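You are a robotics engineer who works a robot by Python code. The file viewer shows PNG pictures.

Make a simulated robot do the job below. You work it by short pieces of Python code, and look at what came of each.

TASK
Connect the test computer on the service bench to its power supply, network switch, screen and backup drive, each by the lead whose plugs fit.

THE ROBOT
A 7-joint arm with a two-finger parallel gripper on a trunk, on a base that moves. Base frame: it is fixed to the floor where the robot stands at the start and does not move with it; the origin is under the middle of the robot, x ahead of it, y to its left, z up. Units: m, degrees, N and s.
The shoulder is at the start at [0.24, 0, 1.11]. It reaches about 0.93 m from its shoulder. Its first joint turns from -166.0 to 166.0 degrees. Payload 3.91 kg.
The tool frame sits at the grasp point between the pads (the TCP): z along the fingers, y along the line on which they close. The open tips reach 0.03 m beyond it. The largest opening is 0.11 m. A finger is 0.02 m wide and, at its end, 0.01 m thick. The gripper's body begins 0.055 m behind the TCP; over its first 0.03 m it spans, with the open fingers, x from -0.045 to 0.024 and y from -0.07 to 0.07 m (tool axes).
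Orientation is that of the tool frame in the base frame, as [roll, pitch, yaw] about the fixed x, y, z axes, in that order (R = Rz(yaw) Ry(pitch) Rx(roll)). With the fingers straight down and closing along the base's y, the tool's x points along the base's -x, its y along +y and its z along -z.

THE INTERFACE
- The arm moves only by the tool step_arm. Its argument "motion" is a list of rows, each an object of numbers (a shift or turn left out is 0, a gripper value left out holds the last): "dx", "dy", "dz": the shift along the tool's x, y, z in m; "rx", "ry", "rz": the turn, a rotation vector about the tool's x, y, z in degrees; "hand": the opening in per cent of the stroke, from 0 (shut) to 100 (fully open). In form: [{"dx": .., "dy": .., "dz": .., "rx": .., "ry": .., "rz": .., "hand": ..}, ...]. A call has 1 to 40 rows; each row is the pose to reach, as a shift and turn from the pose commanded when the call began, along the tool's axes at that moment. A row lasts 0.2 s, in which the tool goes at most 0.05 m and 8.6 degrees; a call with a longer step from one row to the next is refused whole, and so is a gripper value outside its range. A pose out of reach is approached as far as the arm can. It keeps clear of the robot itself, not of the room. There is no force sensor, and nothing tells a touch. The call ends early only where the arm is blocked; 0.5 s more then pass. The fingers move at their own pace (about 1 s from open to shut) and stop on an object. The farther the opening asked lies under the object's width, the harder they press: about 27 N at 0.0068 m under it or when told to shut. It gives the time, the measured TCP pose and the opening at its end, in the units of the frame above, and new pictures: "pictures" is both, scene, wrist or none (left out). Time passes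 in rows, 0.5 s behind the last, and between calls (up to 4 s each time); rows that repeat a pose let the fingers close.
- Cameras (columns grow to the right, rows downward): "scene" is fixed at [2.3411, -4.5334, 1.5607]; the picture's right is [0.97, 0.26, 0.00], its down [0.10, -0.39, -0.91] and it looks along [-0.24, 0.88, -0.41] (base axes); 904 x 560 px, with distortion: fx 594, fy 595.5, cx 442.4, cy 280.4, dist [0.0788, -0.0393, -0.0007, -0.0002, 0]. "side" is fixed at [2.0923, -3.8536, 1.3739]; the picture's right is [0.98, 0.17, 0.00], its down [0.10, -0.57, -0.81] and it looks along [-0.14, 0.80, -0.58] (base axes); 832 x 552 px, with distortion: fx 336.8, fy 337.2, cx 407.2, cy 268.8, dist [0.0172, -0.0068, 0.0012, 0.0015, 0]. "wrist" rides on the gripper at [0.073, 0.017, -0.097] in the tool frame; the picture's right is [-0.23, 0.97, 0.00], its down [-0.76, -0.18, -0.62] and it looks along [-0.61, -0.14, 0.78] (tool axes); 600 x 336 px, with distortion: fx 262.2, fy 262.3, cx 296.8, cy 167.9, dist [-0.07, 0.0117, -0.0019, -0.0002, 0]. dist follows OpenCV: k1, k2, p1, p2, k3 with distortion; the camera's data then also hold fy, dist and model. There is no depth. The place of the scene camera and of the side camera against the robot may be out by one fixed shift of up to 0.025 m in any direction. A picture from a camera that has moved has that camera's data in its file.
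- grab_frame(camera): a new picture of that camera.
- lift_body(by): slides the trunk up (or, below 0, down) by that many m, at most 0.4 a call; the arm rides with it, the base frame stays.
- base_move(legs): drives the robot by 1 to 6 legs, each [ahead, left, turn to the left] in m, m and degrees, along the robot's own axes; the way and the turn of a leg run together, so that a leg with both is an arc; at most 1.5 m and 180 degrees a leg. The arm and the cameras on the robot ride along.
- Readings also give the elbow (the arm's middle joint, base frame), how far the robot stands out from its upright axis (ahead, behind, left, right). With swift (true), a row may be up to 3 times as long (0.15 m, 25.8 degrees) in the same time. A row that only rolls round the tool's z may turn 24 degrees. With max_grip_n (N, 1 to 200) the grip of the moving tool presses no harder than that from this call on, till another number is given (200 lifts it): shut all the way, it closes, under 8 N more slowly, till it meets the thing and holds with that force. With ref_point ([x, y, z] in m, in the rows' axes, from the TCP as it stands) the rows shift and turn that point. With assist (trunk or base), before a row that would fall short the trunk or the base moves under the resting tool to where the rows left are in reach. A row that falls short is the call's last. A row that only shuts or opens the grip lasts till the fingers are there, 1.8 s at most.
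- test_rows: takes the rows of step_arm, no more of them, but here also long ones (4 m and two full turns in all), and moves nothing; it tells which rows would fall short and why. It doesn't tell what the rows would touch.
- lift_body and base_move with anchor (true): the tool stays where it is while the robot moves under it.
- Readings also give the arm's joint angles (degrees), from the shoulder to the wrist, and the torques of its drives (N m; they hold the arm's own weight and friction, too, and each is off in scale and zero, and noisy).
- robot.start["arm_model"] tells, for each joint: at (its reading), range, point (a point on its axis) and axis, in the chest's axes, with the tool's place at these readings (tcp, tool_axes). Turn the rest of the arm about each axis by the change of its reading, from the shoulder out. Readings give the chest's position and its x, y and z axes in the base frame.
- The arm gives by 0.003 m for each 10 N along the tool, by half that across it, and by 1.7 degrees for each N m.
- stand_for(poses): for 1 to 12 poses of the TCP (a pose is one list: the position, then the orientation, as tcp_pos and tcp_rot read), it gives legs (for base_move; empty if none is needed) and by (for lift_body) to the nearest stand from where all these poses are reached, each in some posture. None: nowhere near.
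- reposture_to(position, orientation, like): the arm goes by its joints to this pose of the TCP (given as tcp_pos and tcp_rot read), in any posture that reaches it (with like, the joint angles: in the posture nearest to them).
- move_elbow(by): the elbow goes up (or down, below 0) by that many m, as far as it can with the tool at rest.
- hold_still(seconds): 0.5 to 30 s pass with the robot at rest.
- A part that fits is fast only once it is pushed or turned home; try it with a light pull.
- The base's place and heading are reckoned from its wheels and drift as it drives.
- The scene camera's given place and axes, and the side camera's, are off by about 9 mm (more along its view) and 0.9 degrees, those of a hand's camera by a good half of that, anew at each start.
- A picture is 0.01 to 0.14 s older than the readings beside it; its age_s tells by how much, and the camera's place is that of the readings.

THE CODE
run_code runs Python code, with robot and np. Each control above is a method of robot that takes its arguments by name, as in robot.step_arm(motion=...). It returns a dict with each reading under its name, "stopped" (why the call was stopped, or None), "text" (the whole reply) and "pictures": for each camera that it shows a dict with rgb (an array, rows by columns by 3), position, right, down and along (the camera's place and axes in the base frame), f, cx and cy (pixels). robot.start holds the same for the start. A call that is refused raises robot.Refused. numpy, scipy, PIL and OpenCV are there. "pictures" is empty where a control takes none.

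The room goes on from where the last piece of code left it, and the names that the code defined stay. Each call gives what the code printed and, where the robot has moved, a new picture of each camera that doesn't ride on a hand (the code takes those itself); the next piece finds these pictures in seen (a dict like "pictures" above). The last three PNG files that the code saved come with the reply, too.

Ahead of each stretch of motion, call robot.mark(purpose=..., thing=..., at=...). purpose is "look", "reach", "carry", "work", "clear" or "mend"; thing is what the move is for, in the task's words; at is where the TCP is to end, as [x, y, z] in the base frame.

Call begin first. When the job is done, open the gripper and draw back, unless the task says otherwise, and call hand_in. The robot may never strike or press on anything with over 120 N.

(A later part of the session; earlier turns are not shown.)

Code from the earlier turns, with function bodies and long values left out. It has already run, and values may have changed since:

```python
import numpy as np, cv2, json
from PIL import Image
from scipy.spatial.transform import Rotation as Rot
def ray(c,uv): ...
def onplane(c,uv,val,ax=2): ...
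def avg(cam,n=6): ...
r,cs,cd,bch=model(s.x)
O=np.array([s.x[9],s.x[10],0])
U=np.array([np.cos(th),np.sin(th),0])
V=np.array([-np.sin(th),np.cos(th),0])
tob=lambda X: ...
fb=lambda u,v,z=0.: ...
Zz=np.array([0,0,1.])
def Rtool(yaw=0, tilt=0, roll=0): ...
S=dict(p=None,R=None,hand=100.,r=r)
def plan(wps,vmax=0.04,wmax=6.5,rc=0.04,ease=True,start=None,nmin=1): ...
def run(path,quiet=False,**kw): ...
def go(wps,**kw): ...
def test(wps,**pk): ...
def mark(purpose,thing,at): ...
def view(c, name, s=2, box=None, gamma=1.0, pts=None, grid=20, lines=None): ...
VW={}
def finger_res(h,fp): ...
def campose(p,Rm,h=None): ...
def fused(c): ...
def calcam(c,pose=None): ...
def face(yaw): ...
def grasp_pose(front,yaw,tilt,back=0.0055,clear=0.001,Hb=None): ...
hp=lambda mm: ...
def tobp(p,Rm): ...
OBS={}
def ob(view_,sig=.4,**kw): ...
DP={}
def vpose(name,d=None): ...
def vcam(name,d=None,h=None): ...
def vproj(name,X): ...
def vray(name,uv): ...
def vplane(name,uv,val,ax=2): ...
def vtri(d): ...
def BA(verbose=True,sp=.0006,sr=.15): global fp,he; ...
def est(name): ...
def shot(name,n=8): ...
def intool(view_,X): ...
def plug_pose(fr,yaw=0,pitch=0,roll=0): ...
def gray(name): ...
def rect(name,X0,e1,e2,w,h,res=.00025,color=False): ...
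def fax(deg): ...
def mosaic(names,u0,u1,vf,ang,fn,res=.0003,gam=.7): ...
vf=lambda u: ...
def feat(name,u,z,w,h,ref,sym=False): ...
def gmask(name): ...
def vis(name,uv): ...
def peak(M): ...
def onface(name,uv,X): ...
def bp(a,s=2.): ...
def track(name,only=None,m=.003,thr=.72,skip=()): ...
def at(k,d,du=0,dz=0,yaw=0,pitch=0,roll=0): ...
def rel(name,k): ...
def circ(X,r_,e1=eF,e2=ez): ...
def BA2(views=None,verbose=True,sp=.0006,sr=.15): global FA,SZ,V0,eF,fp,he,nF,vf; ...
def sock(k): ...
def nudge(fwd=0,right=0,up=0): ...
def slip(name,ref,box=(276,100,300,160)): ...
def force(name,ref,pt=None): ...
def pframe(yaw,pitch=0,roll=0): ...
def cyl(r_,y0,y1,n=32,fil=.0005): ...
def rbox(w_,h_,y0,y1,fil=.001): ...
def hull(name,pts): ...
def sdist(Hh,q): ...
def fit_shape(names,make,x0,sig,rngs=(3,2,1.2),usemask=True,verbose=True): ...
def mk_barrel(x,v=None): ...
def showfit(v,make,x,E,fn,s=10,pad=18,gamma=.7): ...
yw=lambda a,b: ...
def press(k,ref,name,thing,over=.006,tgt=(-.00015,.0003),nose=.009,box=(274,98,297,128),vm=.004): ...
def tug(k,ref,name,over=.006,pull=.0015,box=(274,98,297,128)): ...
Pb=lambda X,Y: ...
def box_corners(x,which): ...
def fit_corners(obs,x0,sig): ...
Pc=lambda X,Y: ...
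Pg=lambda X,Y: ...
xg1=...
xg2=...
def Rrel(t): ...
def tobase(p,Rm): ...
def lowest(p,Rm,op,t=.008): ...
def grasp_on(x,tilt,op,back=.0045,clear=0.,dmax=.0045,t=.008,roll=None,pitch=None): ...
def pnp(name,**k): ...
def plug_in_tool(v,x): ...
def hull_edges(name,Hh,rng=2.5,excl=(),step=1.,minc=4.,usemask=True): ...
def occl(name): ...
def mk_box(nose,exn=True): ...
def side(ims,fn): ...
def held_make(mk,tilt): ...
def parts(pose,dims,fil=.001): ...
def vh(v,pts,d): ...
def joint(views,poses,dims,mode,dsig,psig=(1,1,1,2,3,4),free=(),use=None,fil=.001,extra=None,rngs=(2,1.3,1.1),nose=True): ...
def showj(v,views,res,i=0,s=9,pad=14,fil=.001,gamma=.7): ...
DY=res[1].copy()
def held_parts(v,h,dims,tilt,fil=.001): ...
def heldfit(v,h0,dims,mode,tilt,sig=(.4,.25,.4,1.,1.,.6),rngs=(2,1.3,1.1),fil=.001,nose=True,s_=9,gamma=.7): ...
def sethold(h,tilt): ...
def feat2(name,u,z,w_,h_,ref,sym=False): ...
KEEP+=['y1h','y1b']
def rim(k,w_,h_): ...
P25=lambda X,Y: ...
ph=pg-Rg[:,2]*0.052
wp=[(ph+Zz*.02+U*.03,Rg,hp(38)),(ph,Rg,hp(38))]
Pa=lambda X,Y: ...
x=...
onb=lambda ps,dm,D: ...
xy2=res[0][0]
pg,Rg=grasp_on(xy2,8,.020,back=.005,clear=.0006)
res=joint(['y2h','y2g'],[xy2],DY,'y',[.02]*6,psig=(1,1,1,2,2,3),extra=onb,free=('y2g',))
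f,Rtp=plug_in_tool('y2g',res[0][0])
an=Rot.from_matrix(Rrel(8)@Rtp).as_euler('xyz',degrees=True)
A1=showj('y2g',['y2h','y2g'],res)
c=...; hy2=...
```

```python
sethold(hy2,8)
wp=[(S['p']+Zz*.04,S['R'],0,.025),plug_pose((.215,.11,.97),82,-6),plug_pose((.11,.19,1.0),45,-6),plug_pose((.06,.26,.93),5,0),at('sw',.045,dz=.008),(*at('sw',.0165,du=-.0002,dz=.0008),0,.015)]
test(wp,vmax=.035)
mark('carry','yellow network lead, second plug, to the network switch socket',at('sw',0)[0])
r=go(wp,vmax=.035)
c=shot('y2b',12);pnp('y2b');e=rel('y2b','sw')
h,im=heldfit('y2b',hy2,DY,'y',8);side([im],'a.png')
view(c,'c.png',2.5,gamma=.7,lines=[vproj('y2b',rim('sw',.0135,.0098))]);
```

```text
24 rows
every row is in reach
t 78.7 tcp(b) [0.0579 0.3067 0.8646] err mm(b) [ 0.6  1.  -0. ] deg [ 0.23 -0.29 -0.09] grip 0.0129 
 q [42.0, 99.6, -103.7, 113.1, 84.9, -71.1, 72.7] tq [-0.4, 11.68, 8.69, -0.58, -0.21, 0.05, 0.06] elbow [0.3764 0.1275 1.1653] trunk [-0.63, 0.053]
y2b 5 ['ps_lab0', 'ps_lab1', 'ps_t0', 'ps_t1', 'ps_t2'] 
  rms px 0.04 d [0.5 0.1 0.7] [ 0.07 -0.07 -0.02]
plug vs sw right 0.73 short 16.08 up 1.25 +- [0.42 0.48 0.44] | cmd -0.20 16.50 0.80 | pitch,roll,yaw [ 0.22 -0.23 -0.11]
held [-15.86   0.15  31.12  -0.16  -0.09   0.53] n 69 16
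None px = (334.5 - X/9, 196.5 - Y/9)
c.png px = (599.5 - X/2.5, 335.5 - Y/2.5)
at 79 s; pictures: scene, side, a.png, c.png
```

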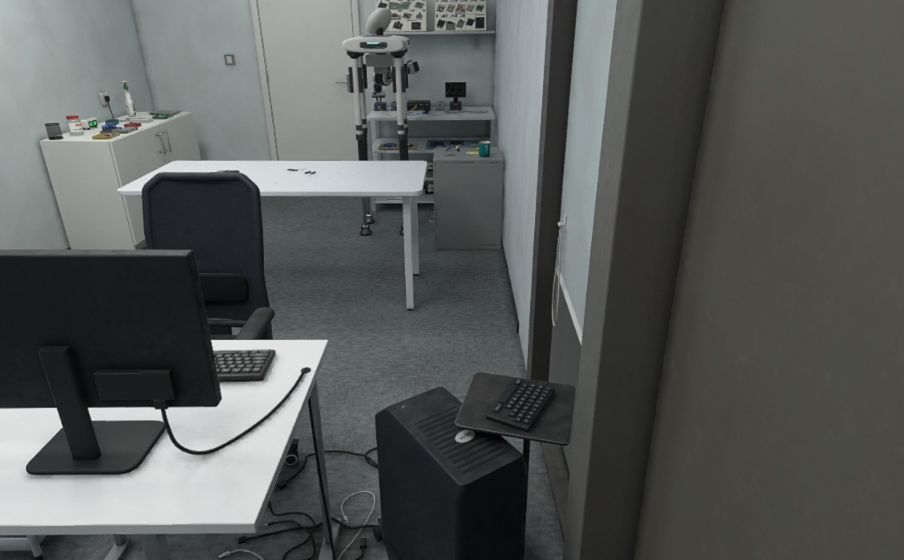

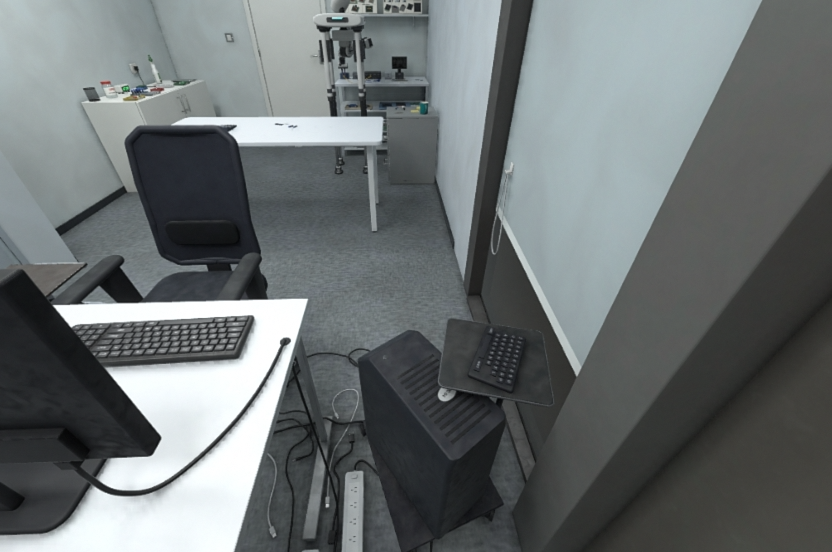

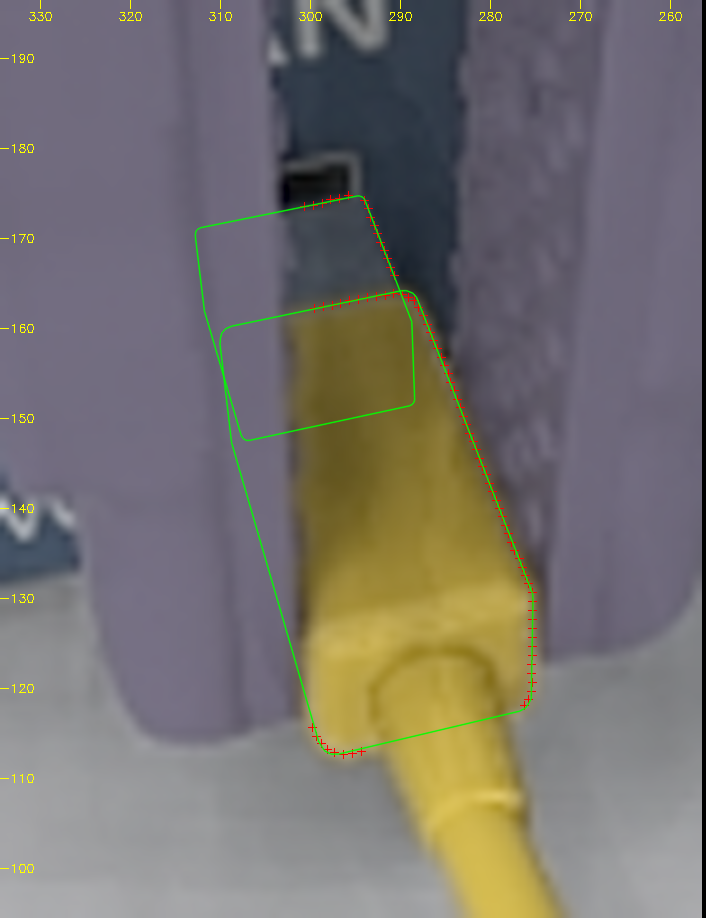

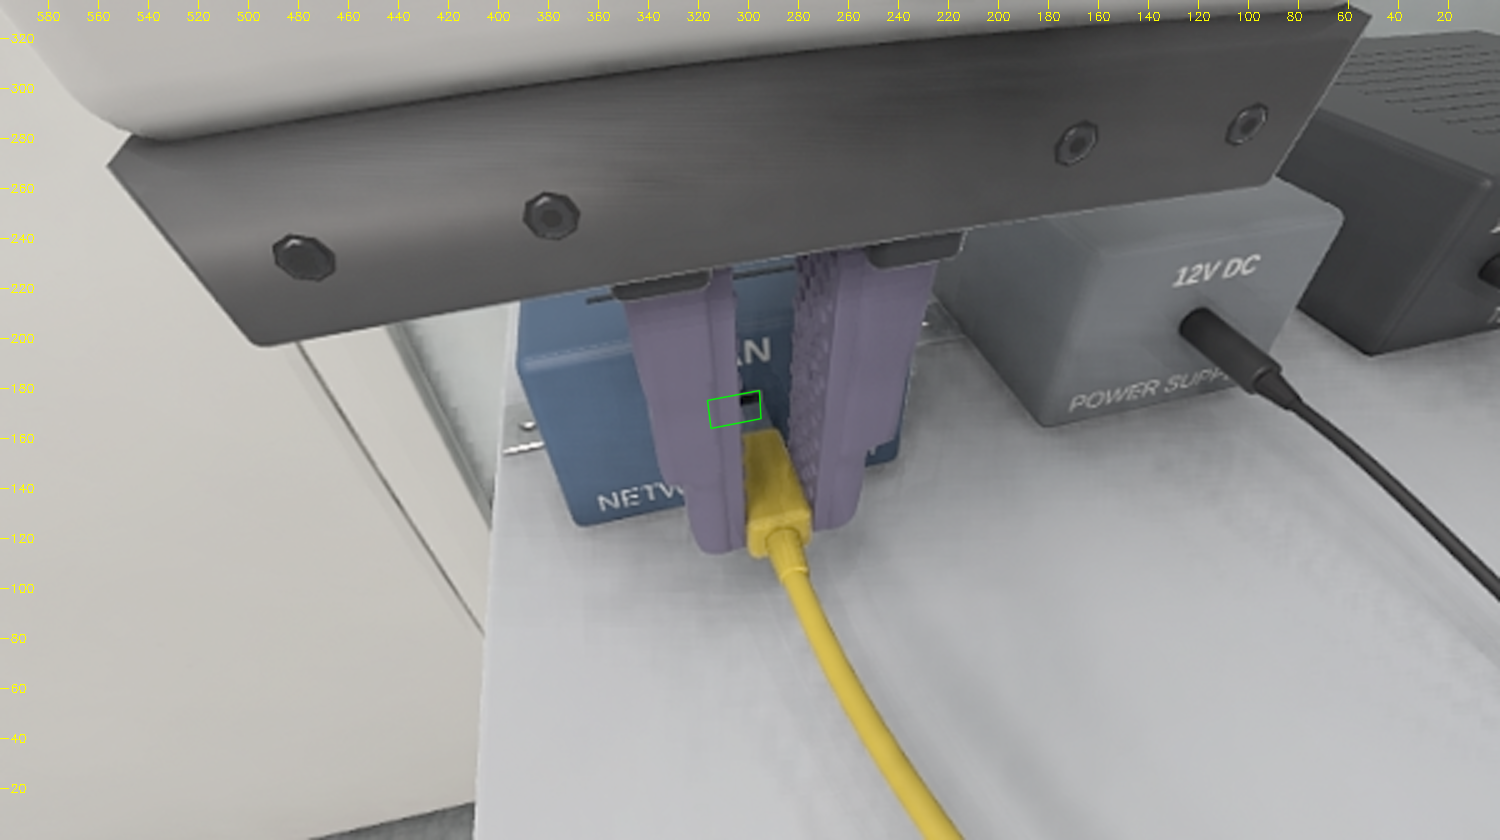

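```python
def addfeat(name,u,z,w_,h_,ref,views):
    feat(name,u,z,w_,h_,ref)
    for v in views: track(v,only=name)
    print(name,list(OBS[name]))
addfeat('sw_ne',21.5,810.3,13,9,'k2b',KEEP)
addfeat('sw_n',63.3,852.7,7,10,'k2b',KEEP)
VW['y2b']['skip']=('ps_t2','ps_S')
OBS['ps_t2'].pop('y2b',None)
pnp('y2b');sethold((hy2+h)/2,8);e=rel('y2b','sw')
view(VW['y2b'],'a.png',14,(275,150,320,205),gamma=.5,grid=10,lines=[vproj('y2b',rim('sw',.0135,.0098))]);
```

```text
sw_ne ['k1h', 'k1g', 'k1a', 'k2h', 'k2b']
sw_n ['o1', 'k1h', 'k1a', 'k2h', 'k2b']
y2b 5 ['ps_lab0', 'ps_lab1', 'ps_t0', 'ps_t1', 'sw_ne'] 
  rms px 0.04 d [0.6 0.2 0.7] [ 0.07 -0.05 -0.05]
plug vs sw right 0.78 short 15.96 up 1.28 +- [0.19 0.25 0.28] | cmd -0.21 16.48 0.82 | pitch,roll,yaw [ 0.42 -0.2  -0.13]
a.png px = (319.5 - X/14, 204.5 - Y/14)
at 79 s; pictures: a.png
```

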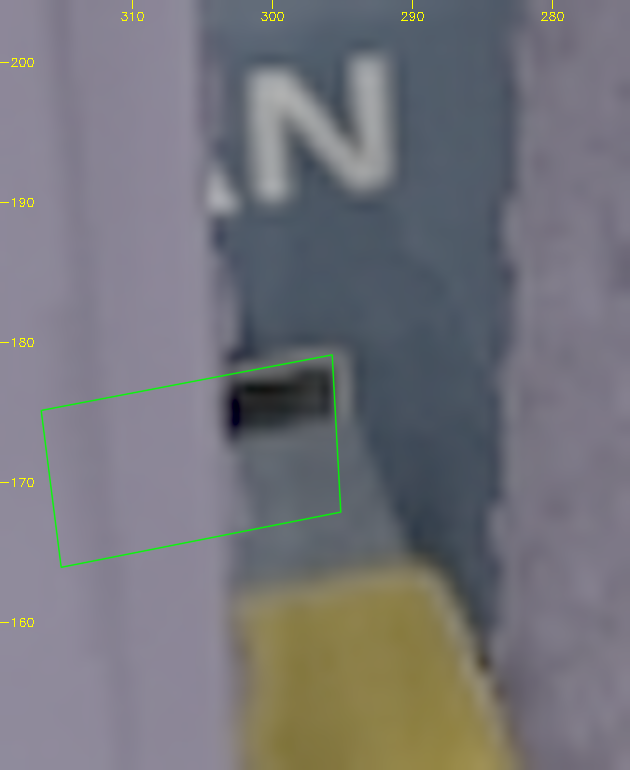

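```python
e=press('sw','y2b','y2i','yellow network lead, second plug, into the network switch socket',over=.0075,tgt=(-.0002,.0008),nose=.012,box=(272,104,300,134),vm=.0035)
```

```text
plug vs sw right 0.78 short 15.96 up 1.28 +- [0.19 0.25 0.28] | cmd -0.21 16.48 0.82 | pitch,roll,yaw [ 0.42 -0.2  -0.13]
plug vs sw right -0.21 short -0.87 up -0.28 +- [0.24 0.49 0.58] | cmd -1.19 -6.97 0.34 | pitch,roll,yaw [-1.61 -0.3   0.27]
plug shift in picture px [ 0.07 -0.03  0.96]
push N: right -4.8 fwd 11.8 up 0.1 resid [ 1.29  0.23 -0.03 -0.04  0.06  0.09  0.04]
at 81 s; pictures: scene, side
```

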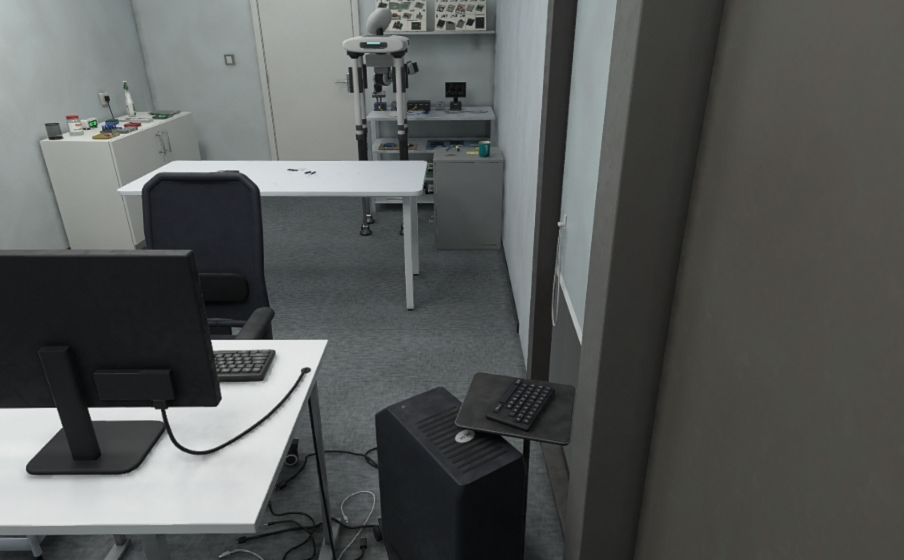

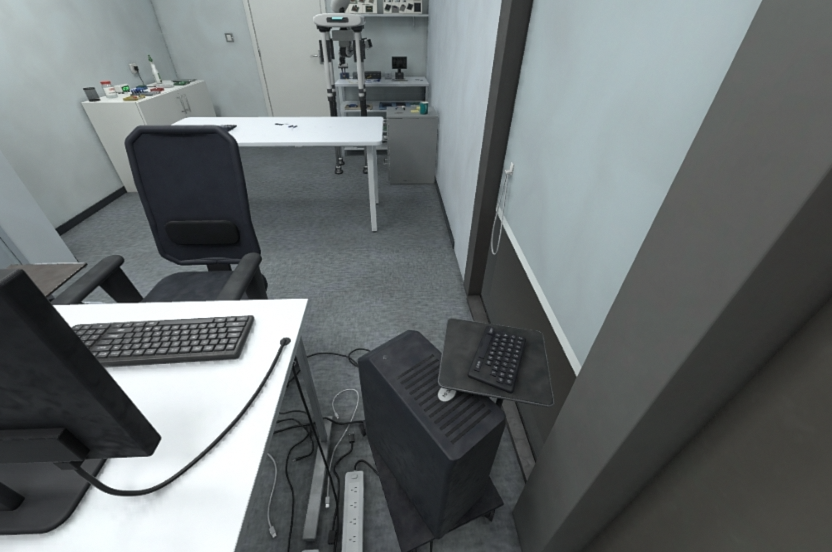

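```python
def seat_and_tug(k,ref,name,extra,back,box,dr=0.,dz=0.):
    p_in=nudge(extra,dr,dz);p_out=nudge(-back,dr,dz)
    path=plan([p_in],vmax=.003);path+=[path[-1]];path+=plan([p_out],vmax=.006,start=path[-1])
    r=run(path,quiet=True)
    c=shot(name);pnp(name,sp=.0012,sr=.3,verbose=False);e2=rel(name,k);slip(name,ref,box);force(name,ref);return e2
e=seat_and_tug('sw','y2b','y2m',.003,.0085,(272,104,300,134),dr=.0005)
side([view(VW[v],None,8,(250,105,340,195),gamma=.55,grid=10) for v in('y1m','y2m')],'a.png')
s2=avg('scene',10);s3=avg('side',10)
side([np.vstack([cv2.resize(s2['rgb'][95:125,360:500],None,fx=10,fy=10,interpolation=cv2.INTER_CUBIC),cv2.resize(s3['rgb'][66:90,330:430],None,fx=14,fy=14,interpolation=cv2.INTER_CUBIC)])],'b.png')
```

```text
plug vs sw right -0.15 short 0.20 up 0.27 +- [0.18 0.28 0.36] | cmd -0.69 1.53 0.34 | pitch,roll,yaw [ 0.23  0.01 -0.25]
plug shift in picture px [ 0.12 -0.09  0.95]
push N: right -1.9 fwd -3.8 up 2.4 resid [ 0.79  0.84 -0.31  0.41 -0.01  0.07  0.04]
None px = (339.5 - X/8, 194.5 - Y/8)
None px = (339.5 - X/8, 194.5 - Y/8)
at 82 s; pictures: scene, side, a.png, b.png
```

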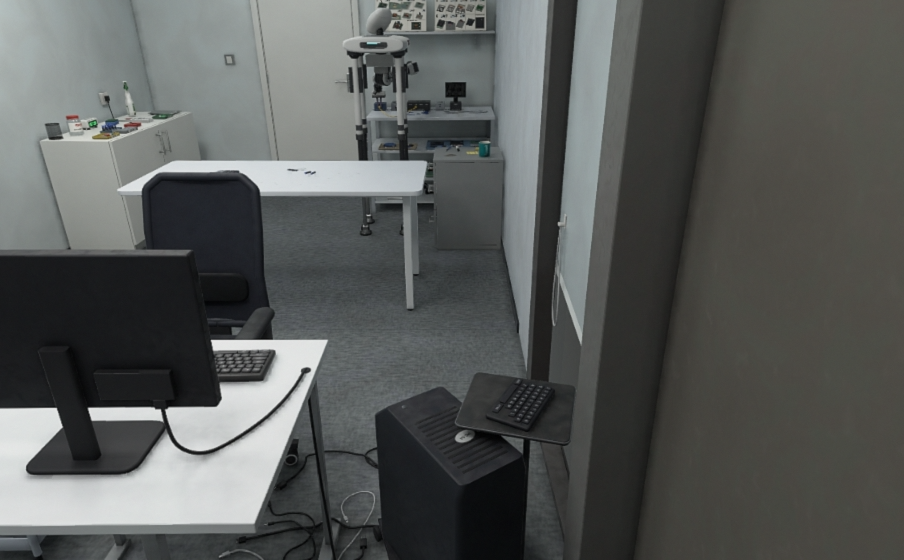

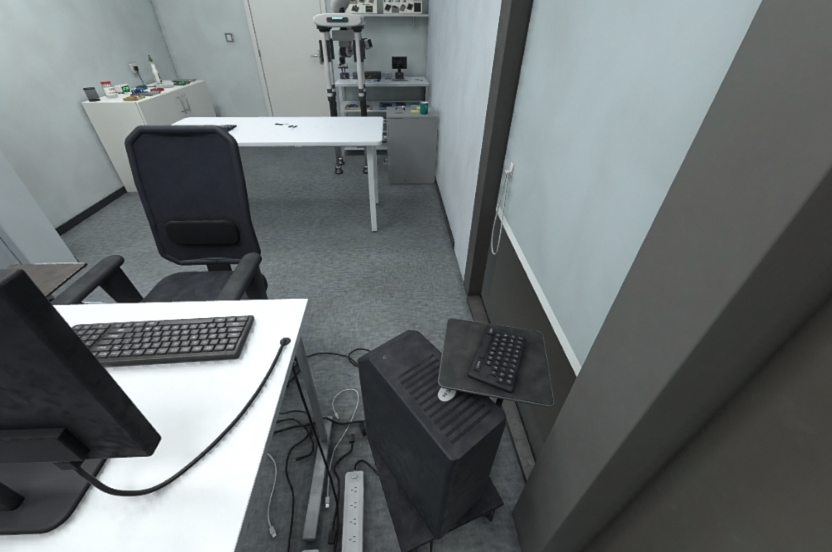

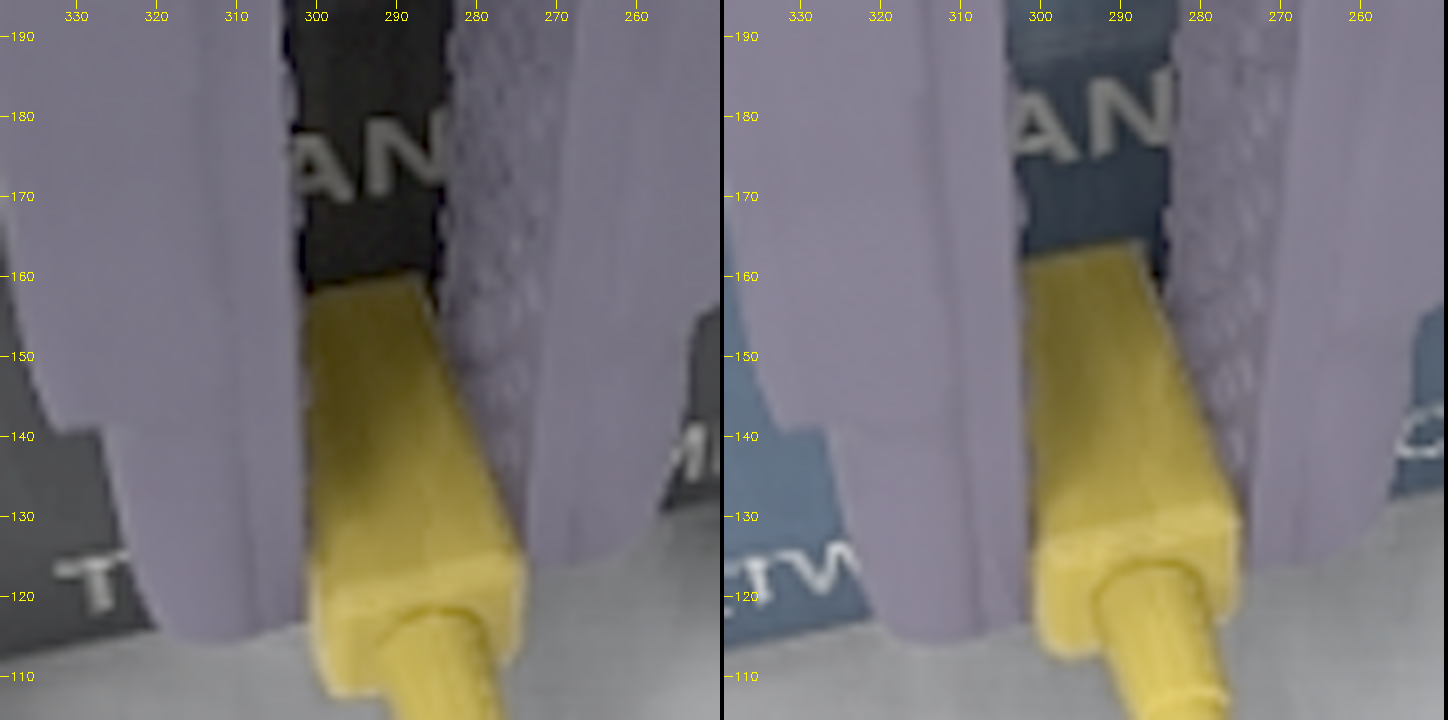

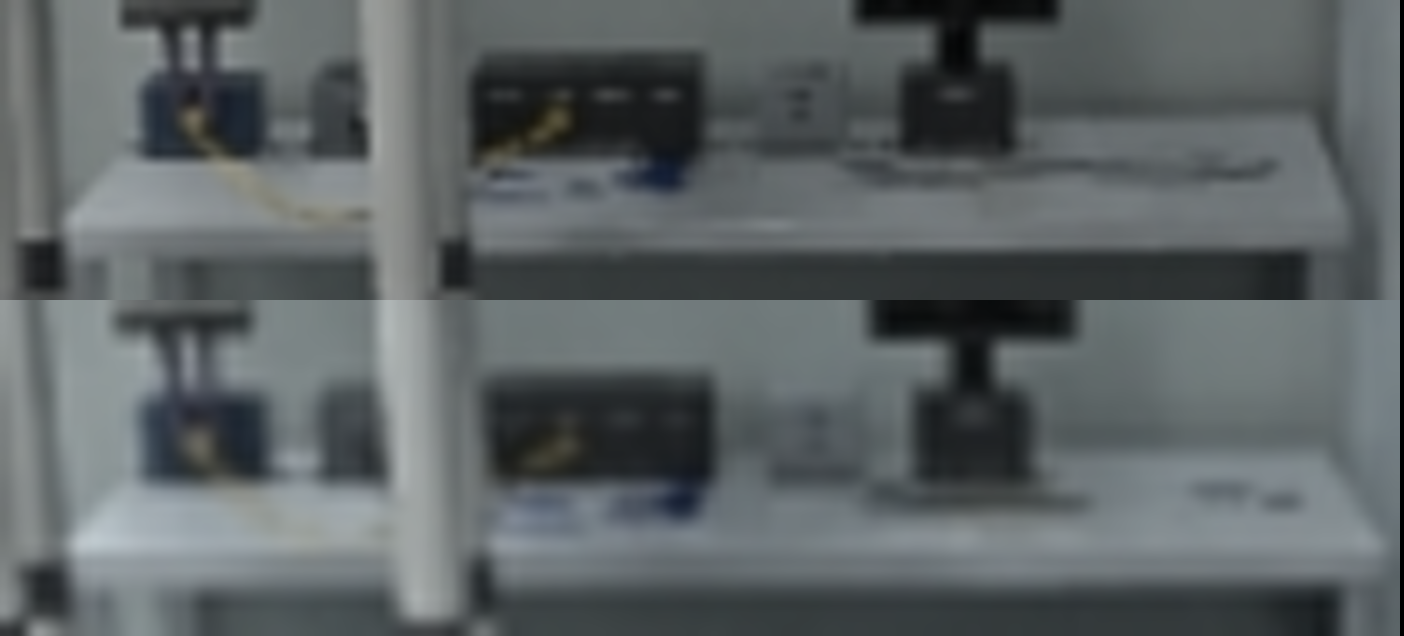

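```python
side([view(VW['k1a'],None,6,(0,200,100,336),gamma=.6,grid=10),view(VW['y1b'],None,6,(0,200,100,336),gamma=.6,grid=10)],'a.png')
sgp=[1.5,1.5,1.5,3,3,4]
VS=['o1','y1h','y1g']
res=joint(VS,[xg1[:6],xg2[:6]],[19.4,9.5,27,14,4.6,9],None,[1,1,1,1,.5,1.5],psig=sgp,extra=onb,fil=.0012)
side([showj(v,VS,res,0,s=8,fil=.0012) for v in VS],'b.png');side([showj(v,VS,res,1,s=8,fil=.0012) for v in VS],'c.png')
resg=res
```

```text
None px = (99.5 - X/6, 335.5 - Y/6)
None px = (99.5 - X/6, 335.5 - Y/6)
pose [627.11 215.09 810.79 104.68   6.81  15.81] +- [0.11 0.08 0.12 0.3  0.29 0.59]
pose [634.73 176.11 811.47 108.06   8.9   13.27] +- [0.09 0.05 0.11 0.27 0.36 0.64]
dims [18.82 11.23 26.81 15.05  4.34  8.83] +- [0.12 0.15 0.07 0.18 0.17 0.08] views []
None px = (148.5 - X/8, 144.5 - Y/8)
None px = (220.5 - X/8, 155.5 - Y/8)
None px = (190.5 - X/8, 239.5 - Y/8)
None px = (125.5 - X/8, 125.5 - Y/8)
None px = (260.5 - X/8, 135.5 - Y/8)
None px = (247.5 - X/8, 193.5 - Y/8)
at 82 s; pictures: a.png
```

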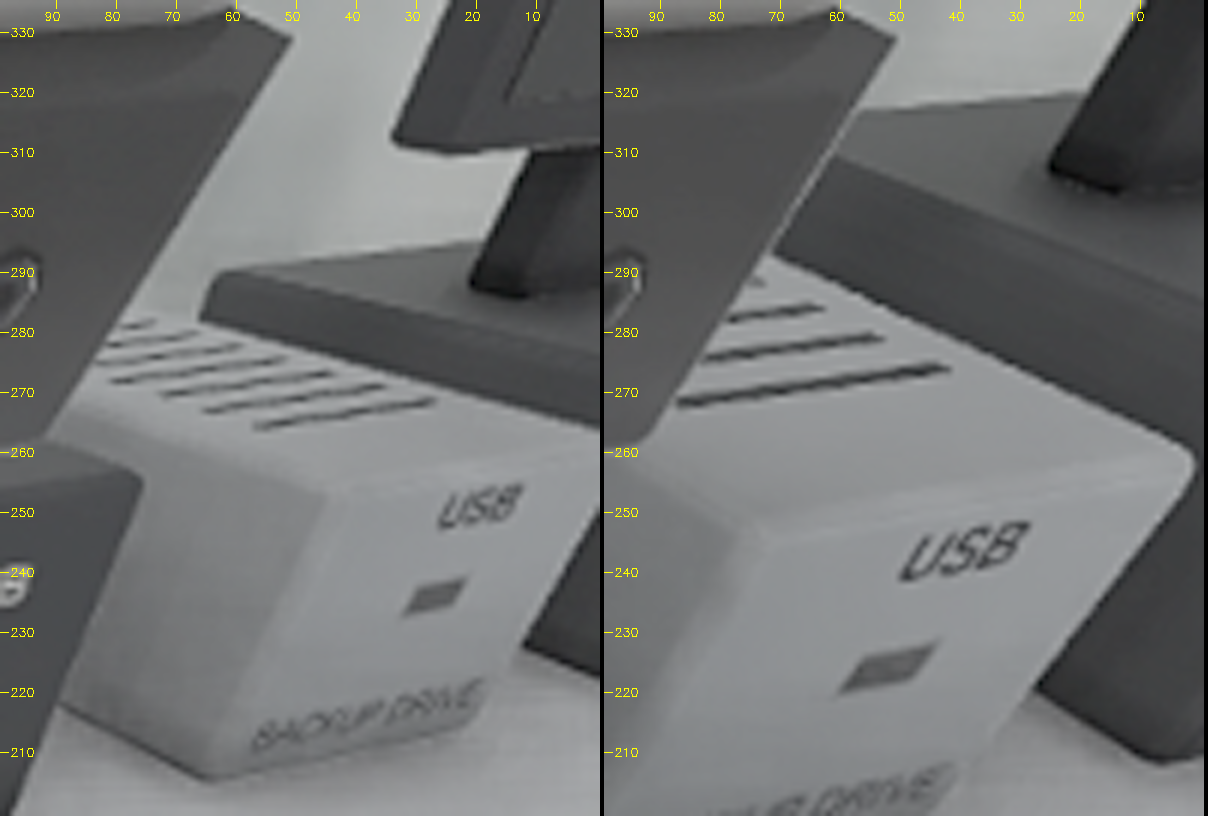

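```python
Xs=onface('o1',(229.5-823/8,269.5-603/8),np.array([.72,vf(.72),.835]));print('screen socket',Xs)
for u in(.62,.63,.64): print('panel corner',vplane('k1a',(25.3,309.5),u,0))
print('neck',vtri({'k1a':(99.5-525/6,335.5-298/6),'y1b':(99.5-(1122-604)/6,335.5-194/6)}))
for v_ in(.40,.43): print([tob(onplane(cs,uv,0,1)*0+ (lambda o,d:o+d*((v_-(o-O)@V)/(d@V)))(*ray(cs,uv))).round(3) for uv in((445,96.5),(465.5,96.5),(455,82),(455,110))])
side([showj(v,VS,resg,0,s=8,fil=.0012) for v in VS],'g1.png');side([showj(v,VS,resg,1,s=8,fil=.0012) for v in VS],'g2.png')
```

```text
screen socket [0.7116 0.3502 0.8345]
panel corner [0.62   0.4095 0.9002]
panel corner [0.63   0.416  0.8987]
panel corner [0.64   0.4224 0.8971]
neck [0.6929 0.4253 0.8628]
[array([0.649, 0.4  , 0.906]), array([0.827, 0.4  , 0.904]), array([0.736, 0.4  , 1.023]), array([0.736, 0.4  , 0.793])]
[array([0.649, 0.43 , 0.902]), array([0.828, 0.43 , 0.901]), array([0.736, 0.43 , 1.02 ]), array([0.736, 0.43 , 0.789])]
None px = (148.5 - X/8, 144.5 - Y/8)
None px = (220.5 - X/8, 155.5 - Y/8)
None px = (190.5 - X/8, 239.5 - Y/8)
None px = (125.5 - X/8, 125.5 - Y/8)
None px = (260.5 - X/8, 135.5 - Y/8)
None px = (247.5 - X/8, 193.5 - Y/8)
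at 82 s; pictures: none, as the robot has not moved
```

```python
side([showj(v,VS,resg,0,s=7,pad=7,fil=.0012) for v in VS],'a.png');side([showj(v,VS,resg,1,s=7,pad=7,fil=.0012) for v in VS],'b.png')
print(Image.open('a.png').size,Image.open('g1.png').size)
```

```text
None px = (141.5 - X/7, 137.5 - Y/7)
None px = (213.5 - X/7, 148.5 - Y/7)
None px = (183.5 - X/7, 232.5 - Y/7)
None px = (118.5 - X/7, 118.5 - Y/7)
None px = (253.5 - X/7, 128.5 - Y/7)
None px = (240.5 - X/7, 186.5 - Y/7)
(1503, 504) (2052, 688)
at 82 s; pictures: a.png, b.png
```

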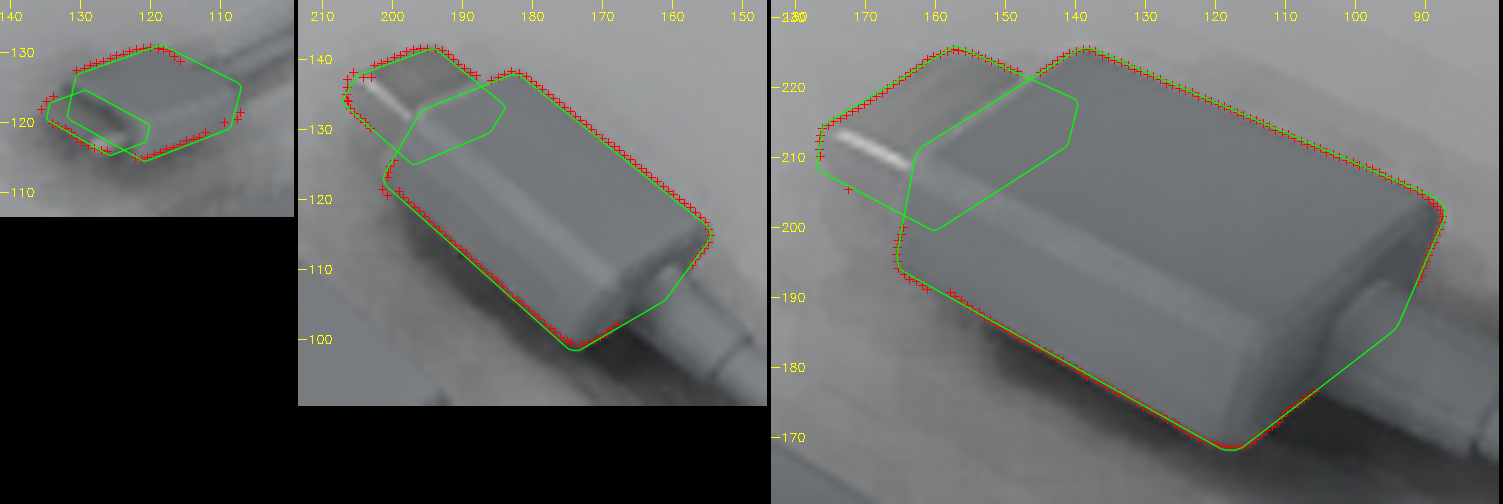

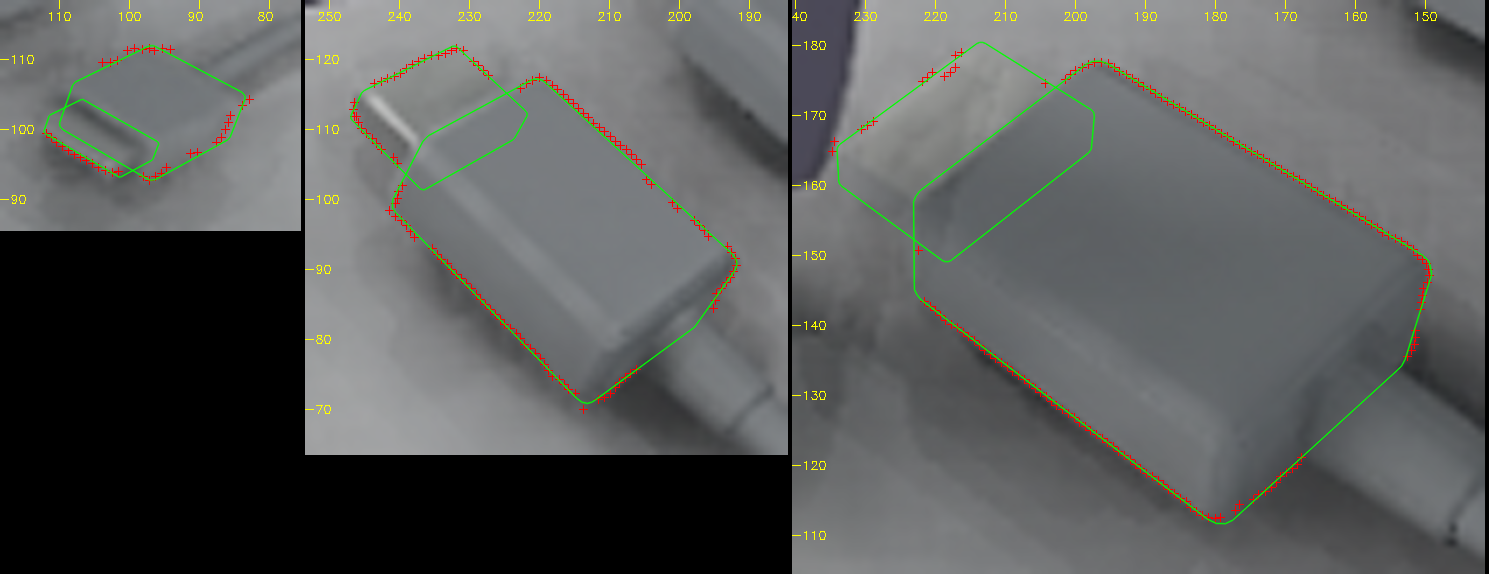

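```python
DG=resg[1].copy();g1pose,g2pose=resg[0].copy()
pg,Rg=grasp_pose(fb(.482,.221),-63,8,back=.004,clear=.003)
ph=pg-Rg[:,2]*0.055
p1=S['p']-S['R'][:,2]*.055-V*.008
wp=[(p1,S['R'],None,.03),(fb(.26,.23,.94),Rtool(-25,8),hp(44)),(ph+Zz*.02-U*.03,Rtool(-60,8),hp(44)),(ph,Rg,hp(44))]
test(wp)
mark('clear','yellow network lead, second plug',p1)
r=run([(S['p'],S['R'],hp(28))],quiet=True)
mark('reach','blue USB lead, first plug',pg)
r=go(wp)
c=shot('b1h',12);pnp('b1h');view(c,'c.png',2.5,gamma=.8);view(c,'a.png',10,(210,55,340,150),gamma=.8,grid=10);
```

```text
16 rows
every row is in reach
t 86.9 tcp(b) [0.4607 0.2073 0.8892] err mm(b) [ 1.7 -2.   0.4] deg [0.13 0.18 0.07] grip 0.0442 
 q [92.9, 104.6, -103.2, 114.2, 90.2, -71.3, 85.0] tq [0.22, 11.68, 8.59, -0.23, -0.19, -0.11, 0.13] elbow [ 0.5195 -0.1413  1.1955] trunk [-0.63, 0.053]
b1h 7 ['pc_Svid', 'pc_Susb', 'pc_labvid0', 'pc_labvid1', 'pc_labusb', 'pc_t2', 'pc_t3'] 
  rms px 0.13 d [ 0.4 -0.1  0.1] [ 0.01 -0.03 -0.08]
c.png px = (599.5 - X/2.5, 335.5 - Y/2.5)
a.png px = (339.5 - X/10, 149.5 - Y/10)
at 87 s; pictures: scene, side, c.png, a.png
```

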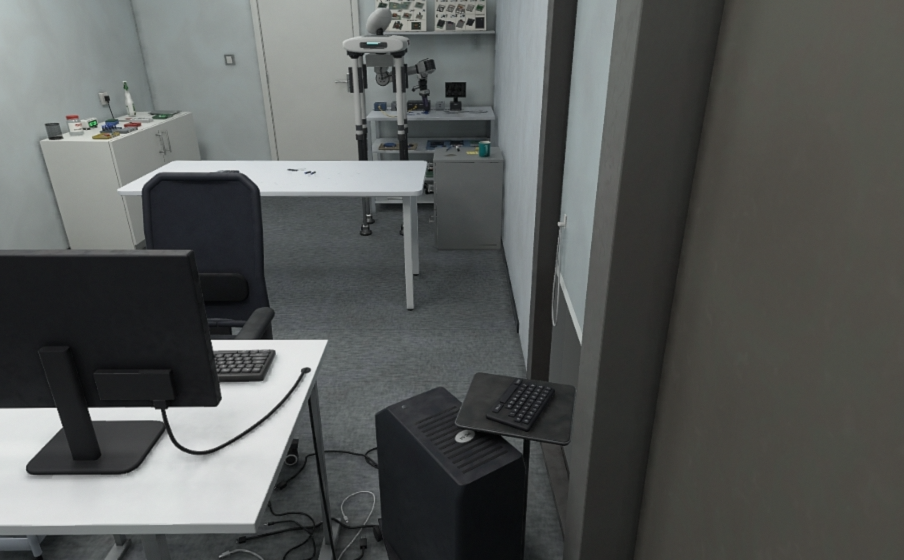

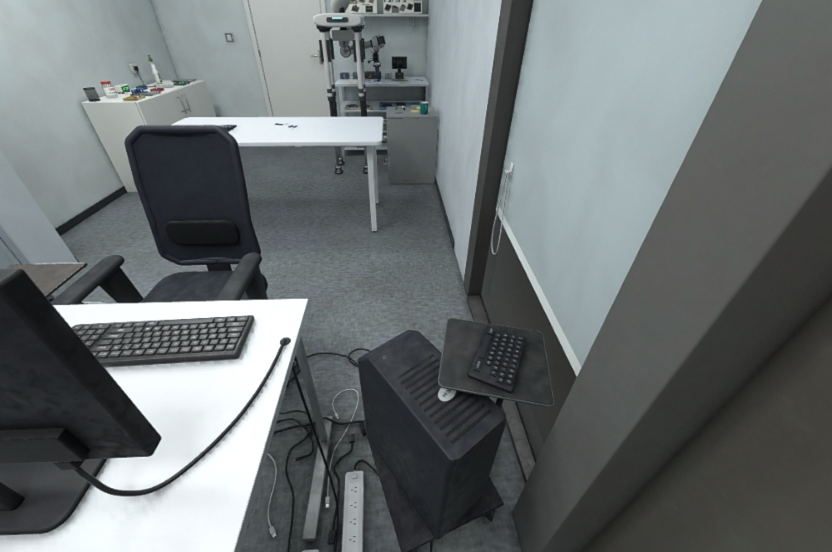

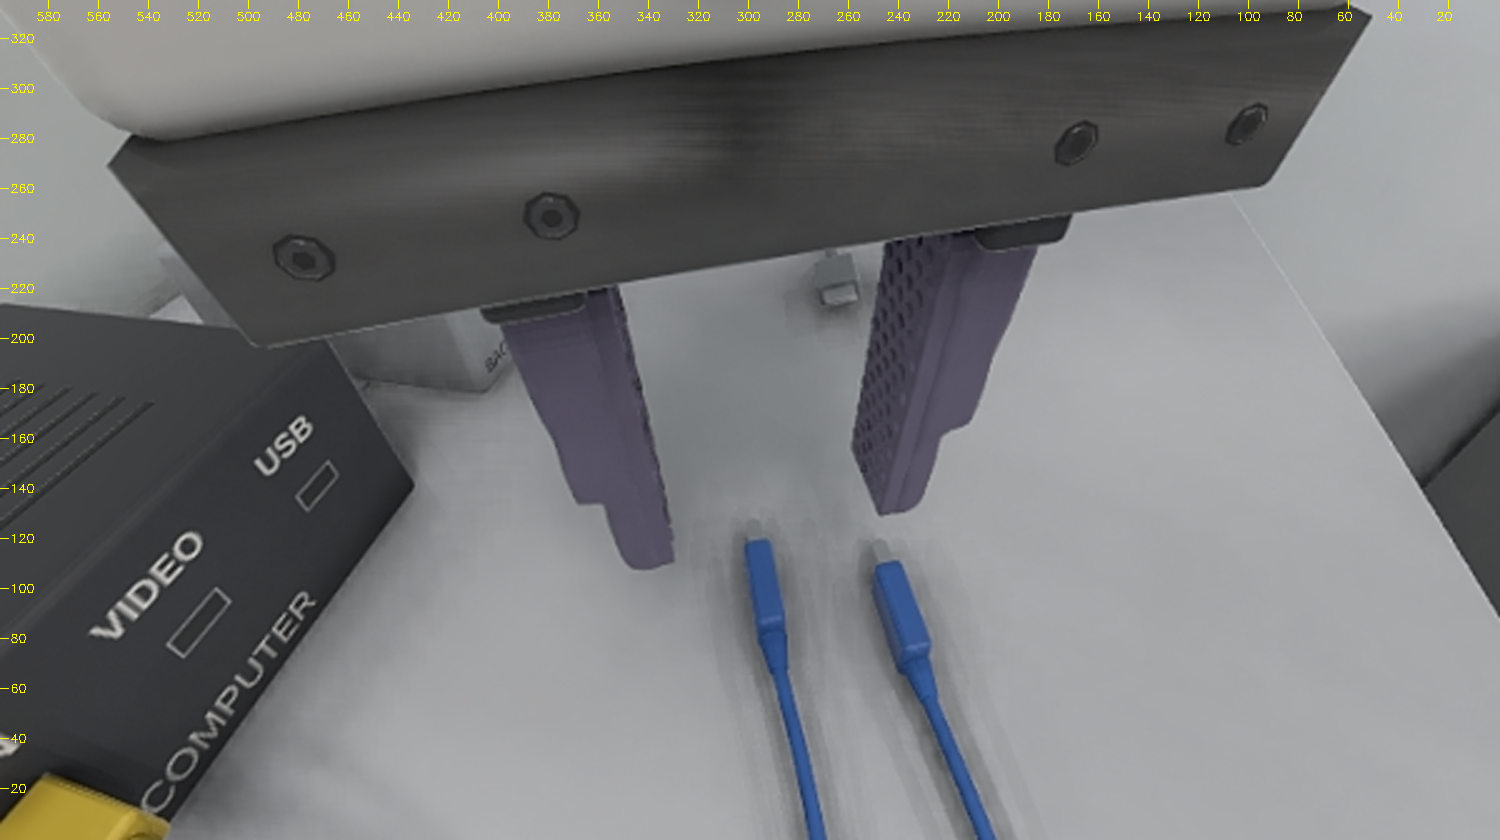

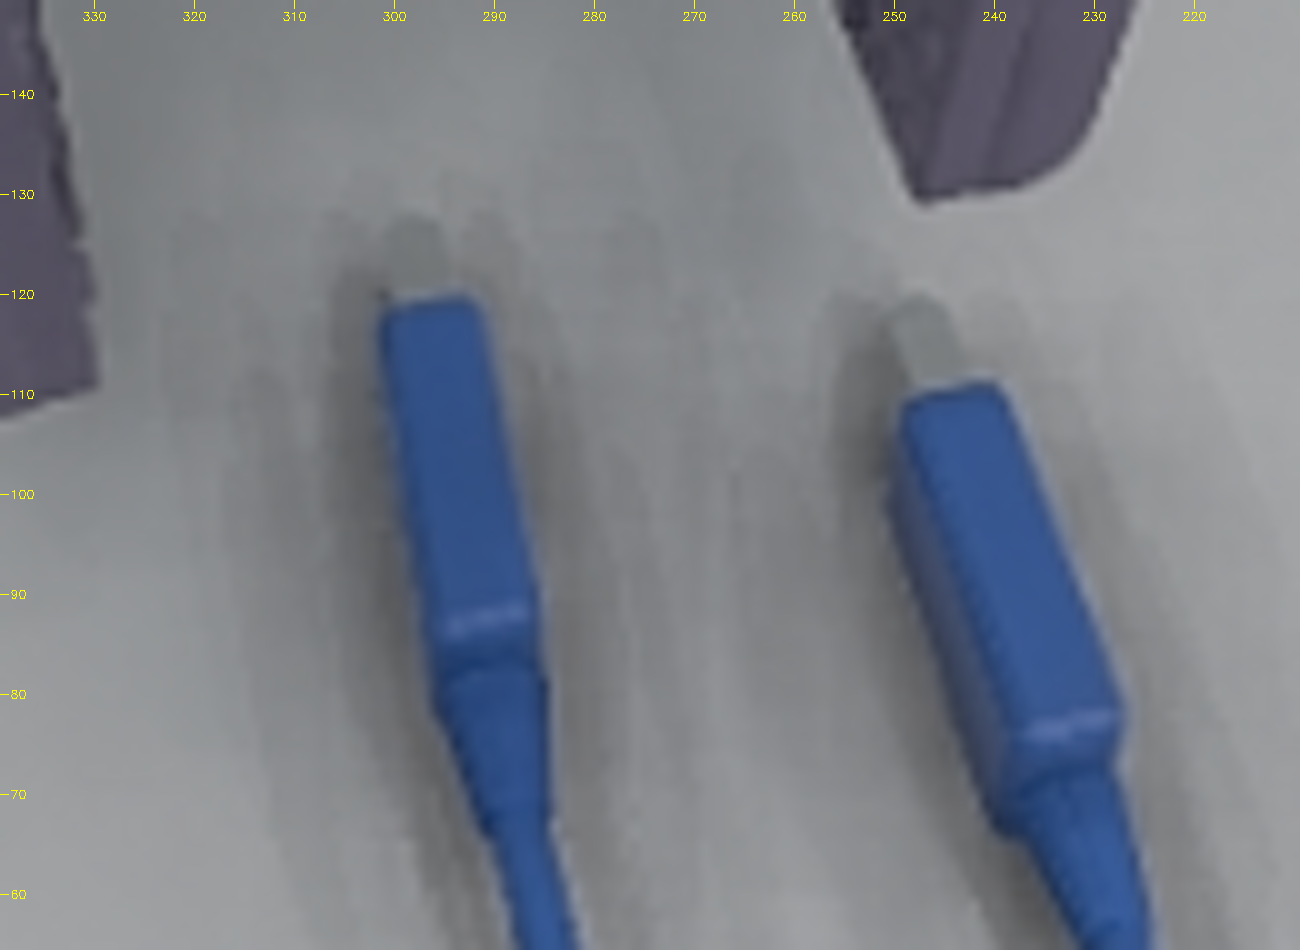

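```python
Pa=lambda X,Y:(339.5-X/10,149.5-Y/10)
sgb=[6,6,.3,10,2,3,1,1,1]
xb1=fit_corners({'b1h':dict(flt=Pa(382,310),frt=Pa(475,295),blt=Pa(432,630),brt=Pa(537,610))},[482,221,808,-63,0,0,8,16,27],sgb)
xb2=fit_corners({'b1h':dict(flt=Pa(903,400),frt=Pa(1000,383),blt=Pa(1015,735),brt=Pa(1123,712),bld=Pa(998,833),fld=Pa(890,490))},[483,181,808,-63,0,0,8,16,27],sgb)
res=joint(['b1h'],[xb1[:6],xb2[:6]],[8,16,27,4.5,12,11],'b',[.7,1,1,.5,.7,1.5],psig=(2,2,1,3,1,2),extra=onb,nose=False)
side([showj('b1h',['b1h'],res,i,s=9) for i in(0,1)]+[showj('o2',['o2'],(res[0],res[1],[DP['o2']],{}),0,s=9)],'a.png');resb=res
view(VW['y1h'],'b.png',6,(240,150,470,230),gamma=1.6,grid=10);
```

```text
corners [483.11 218.73 808.   -68.18  -0.1   -0.54   7.85  15.99  26.9 ] rms px 0.10
corners [483.98 180.57 807.99 -67.39   0.81  -1.32   7.95  14.73  26.87] rms px 0.34
pose [482.93 218.67 807.99 -67.87  -0.13   0.17] +- [0.38 0.14 0.29 0.28 0.98 0.56]
pose [482.87 180.4  808.21 -66.77   0.53  -0.22] +- [0.39 0.08 0.49 0.33 0.82 0.82]
dims [ 7.55 15.77 26.28  4.5  12.   11.  ] +- [0.12 0.5  0.3  0.5  0.7  1.5 ] views []
None px = (314.5 - X/9, 143.5 - Y/9)
None px = (266.5 - X/9, 135.5 - Y/9)
None px = (214.5 - X/9, 86.5 - Y/9)
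b.png px = (469.5 - X/6, 229.5 - Y/6)
at 87 s; pictures: a.png, b.png
```

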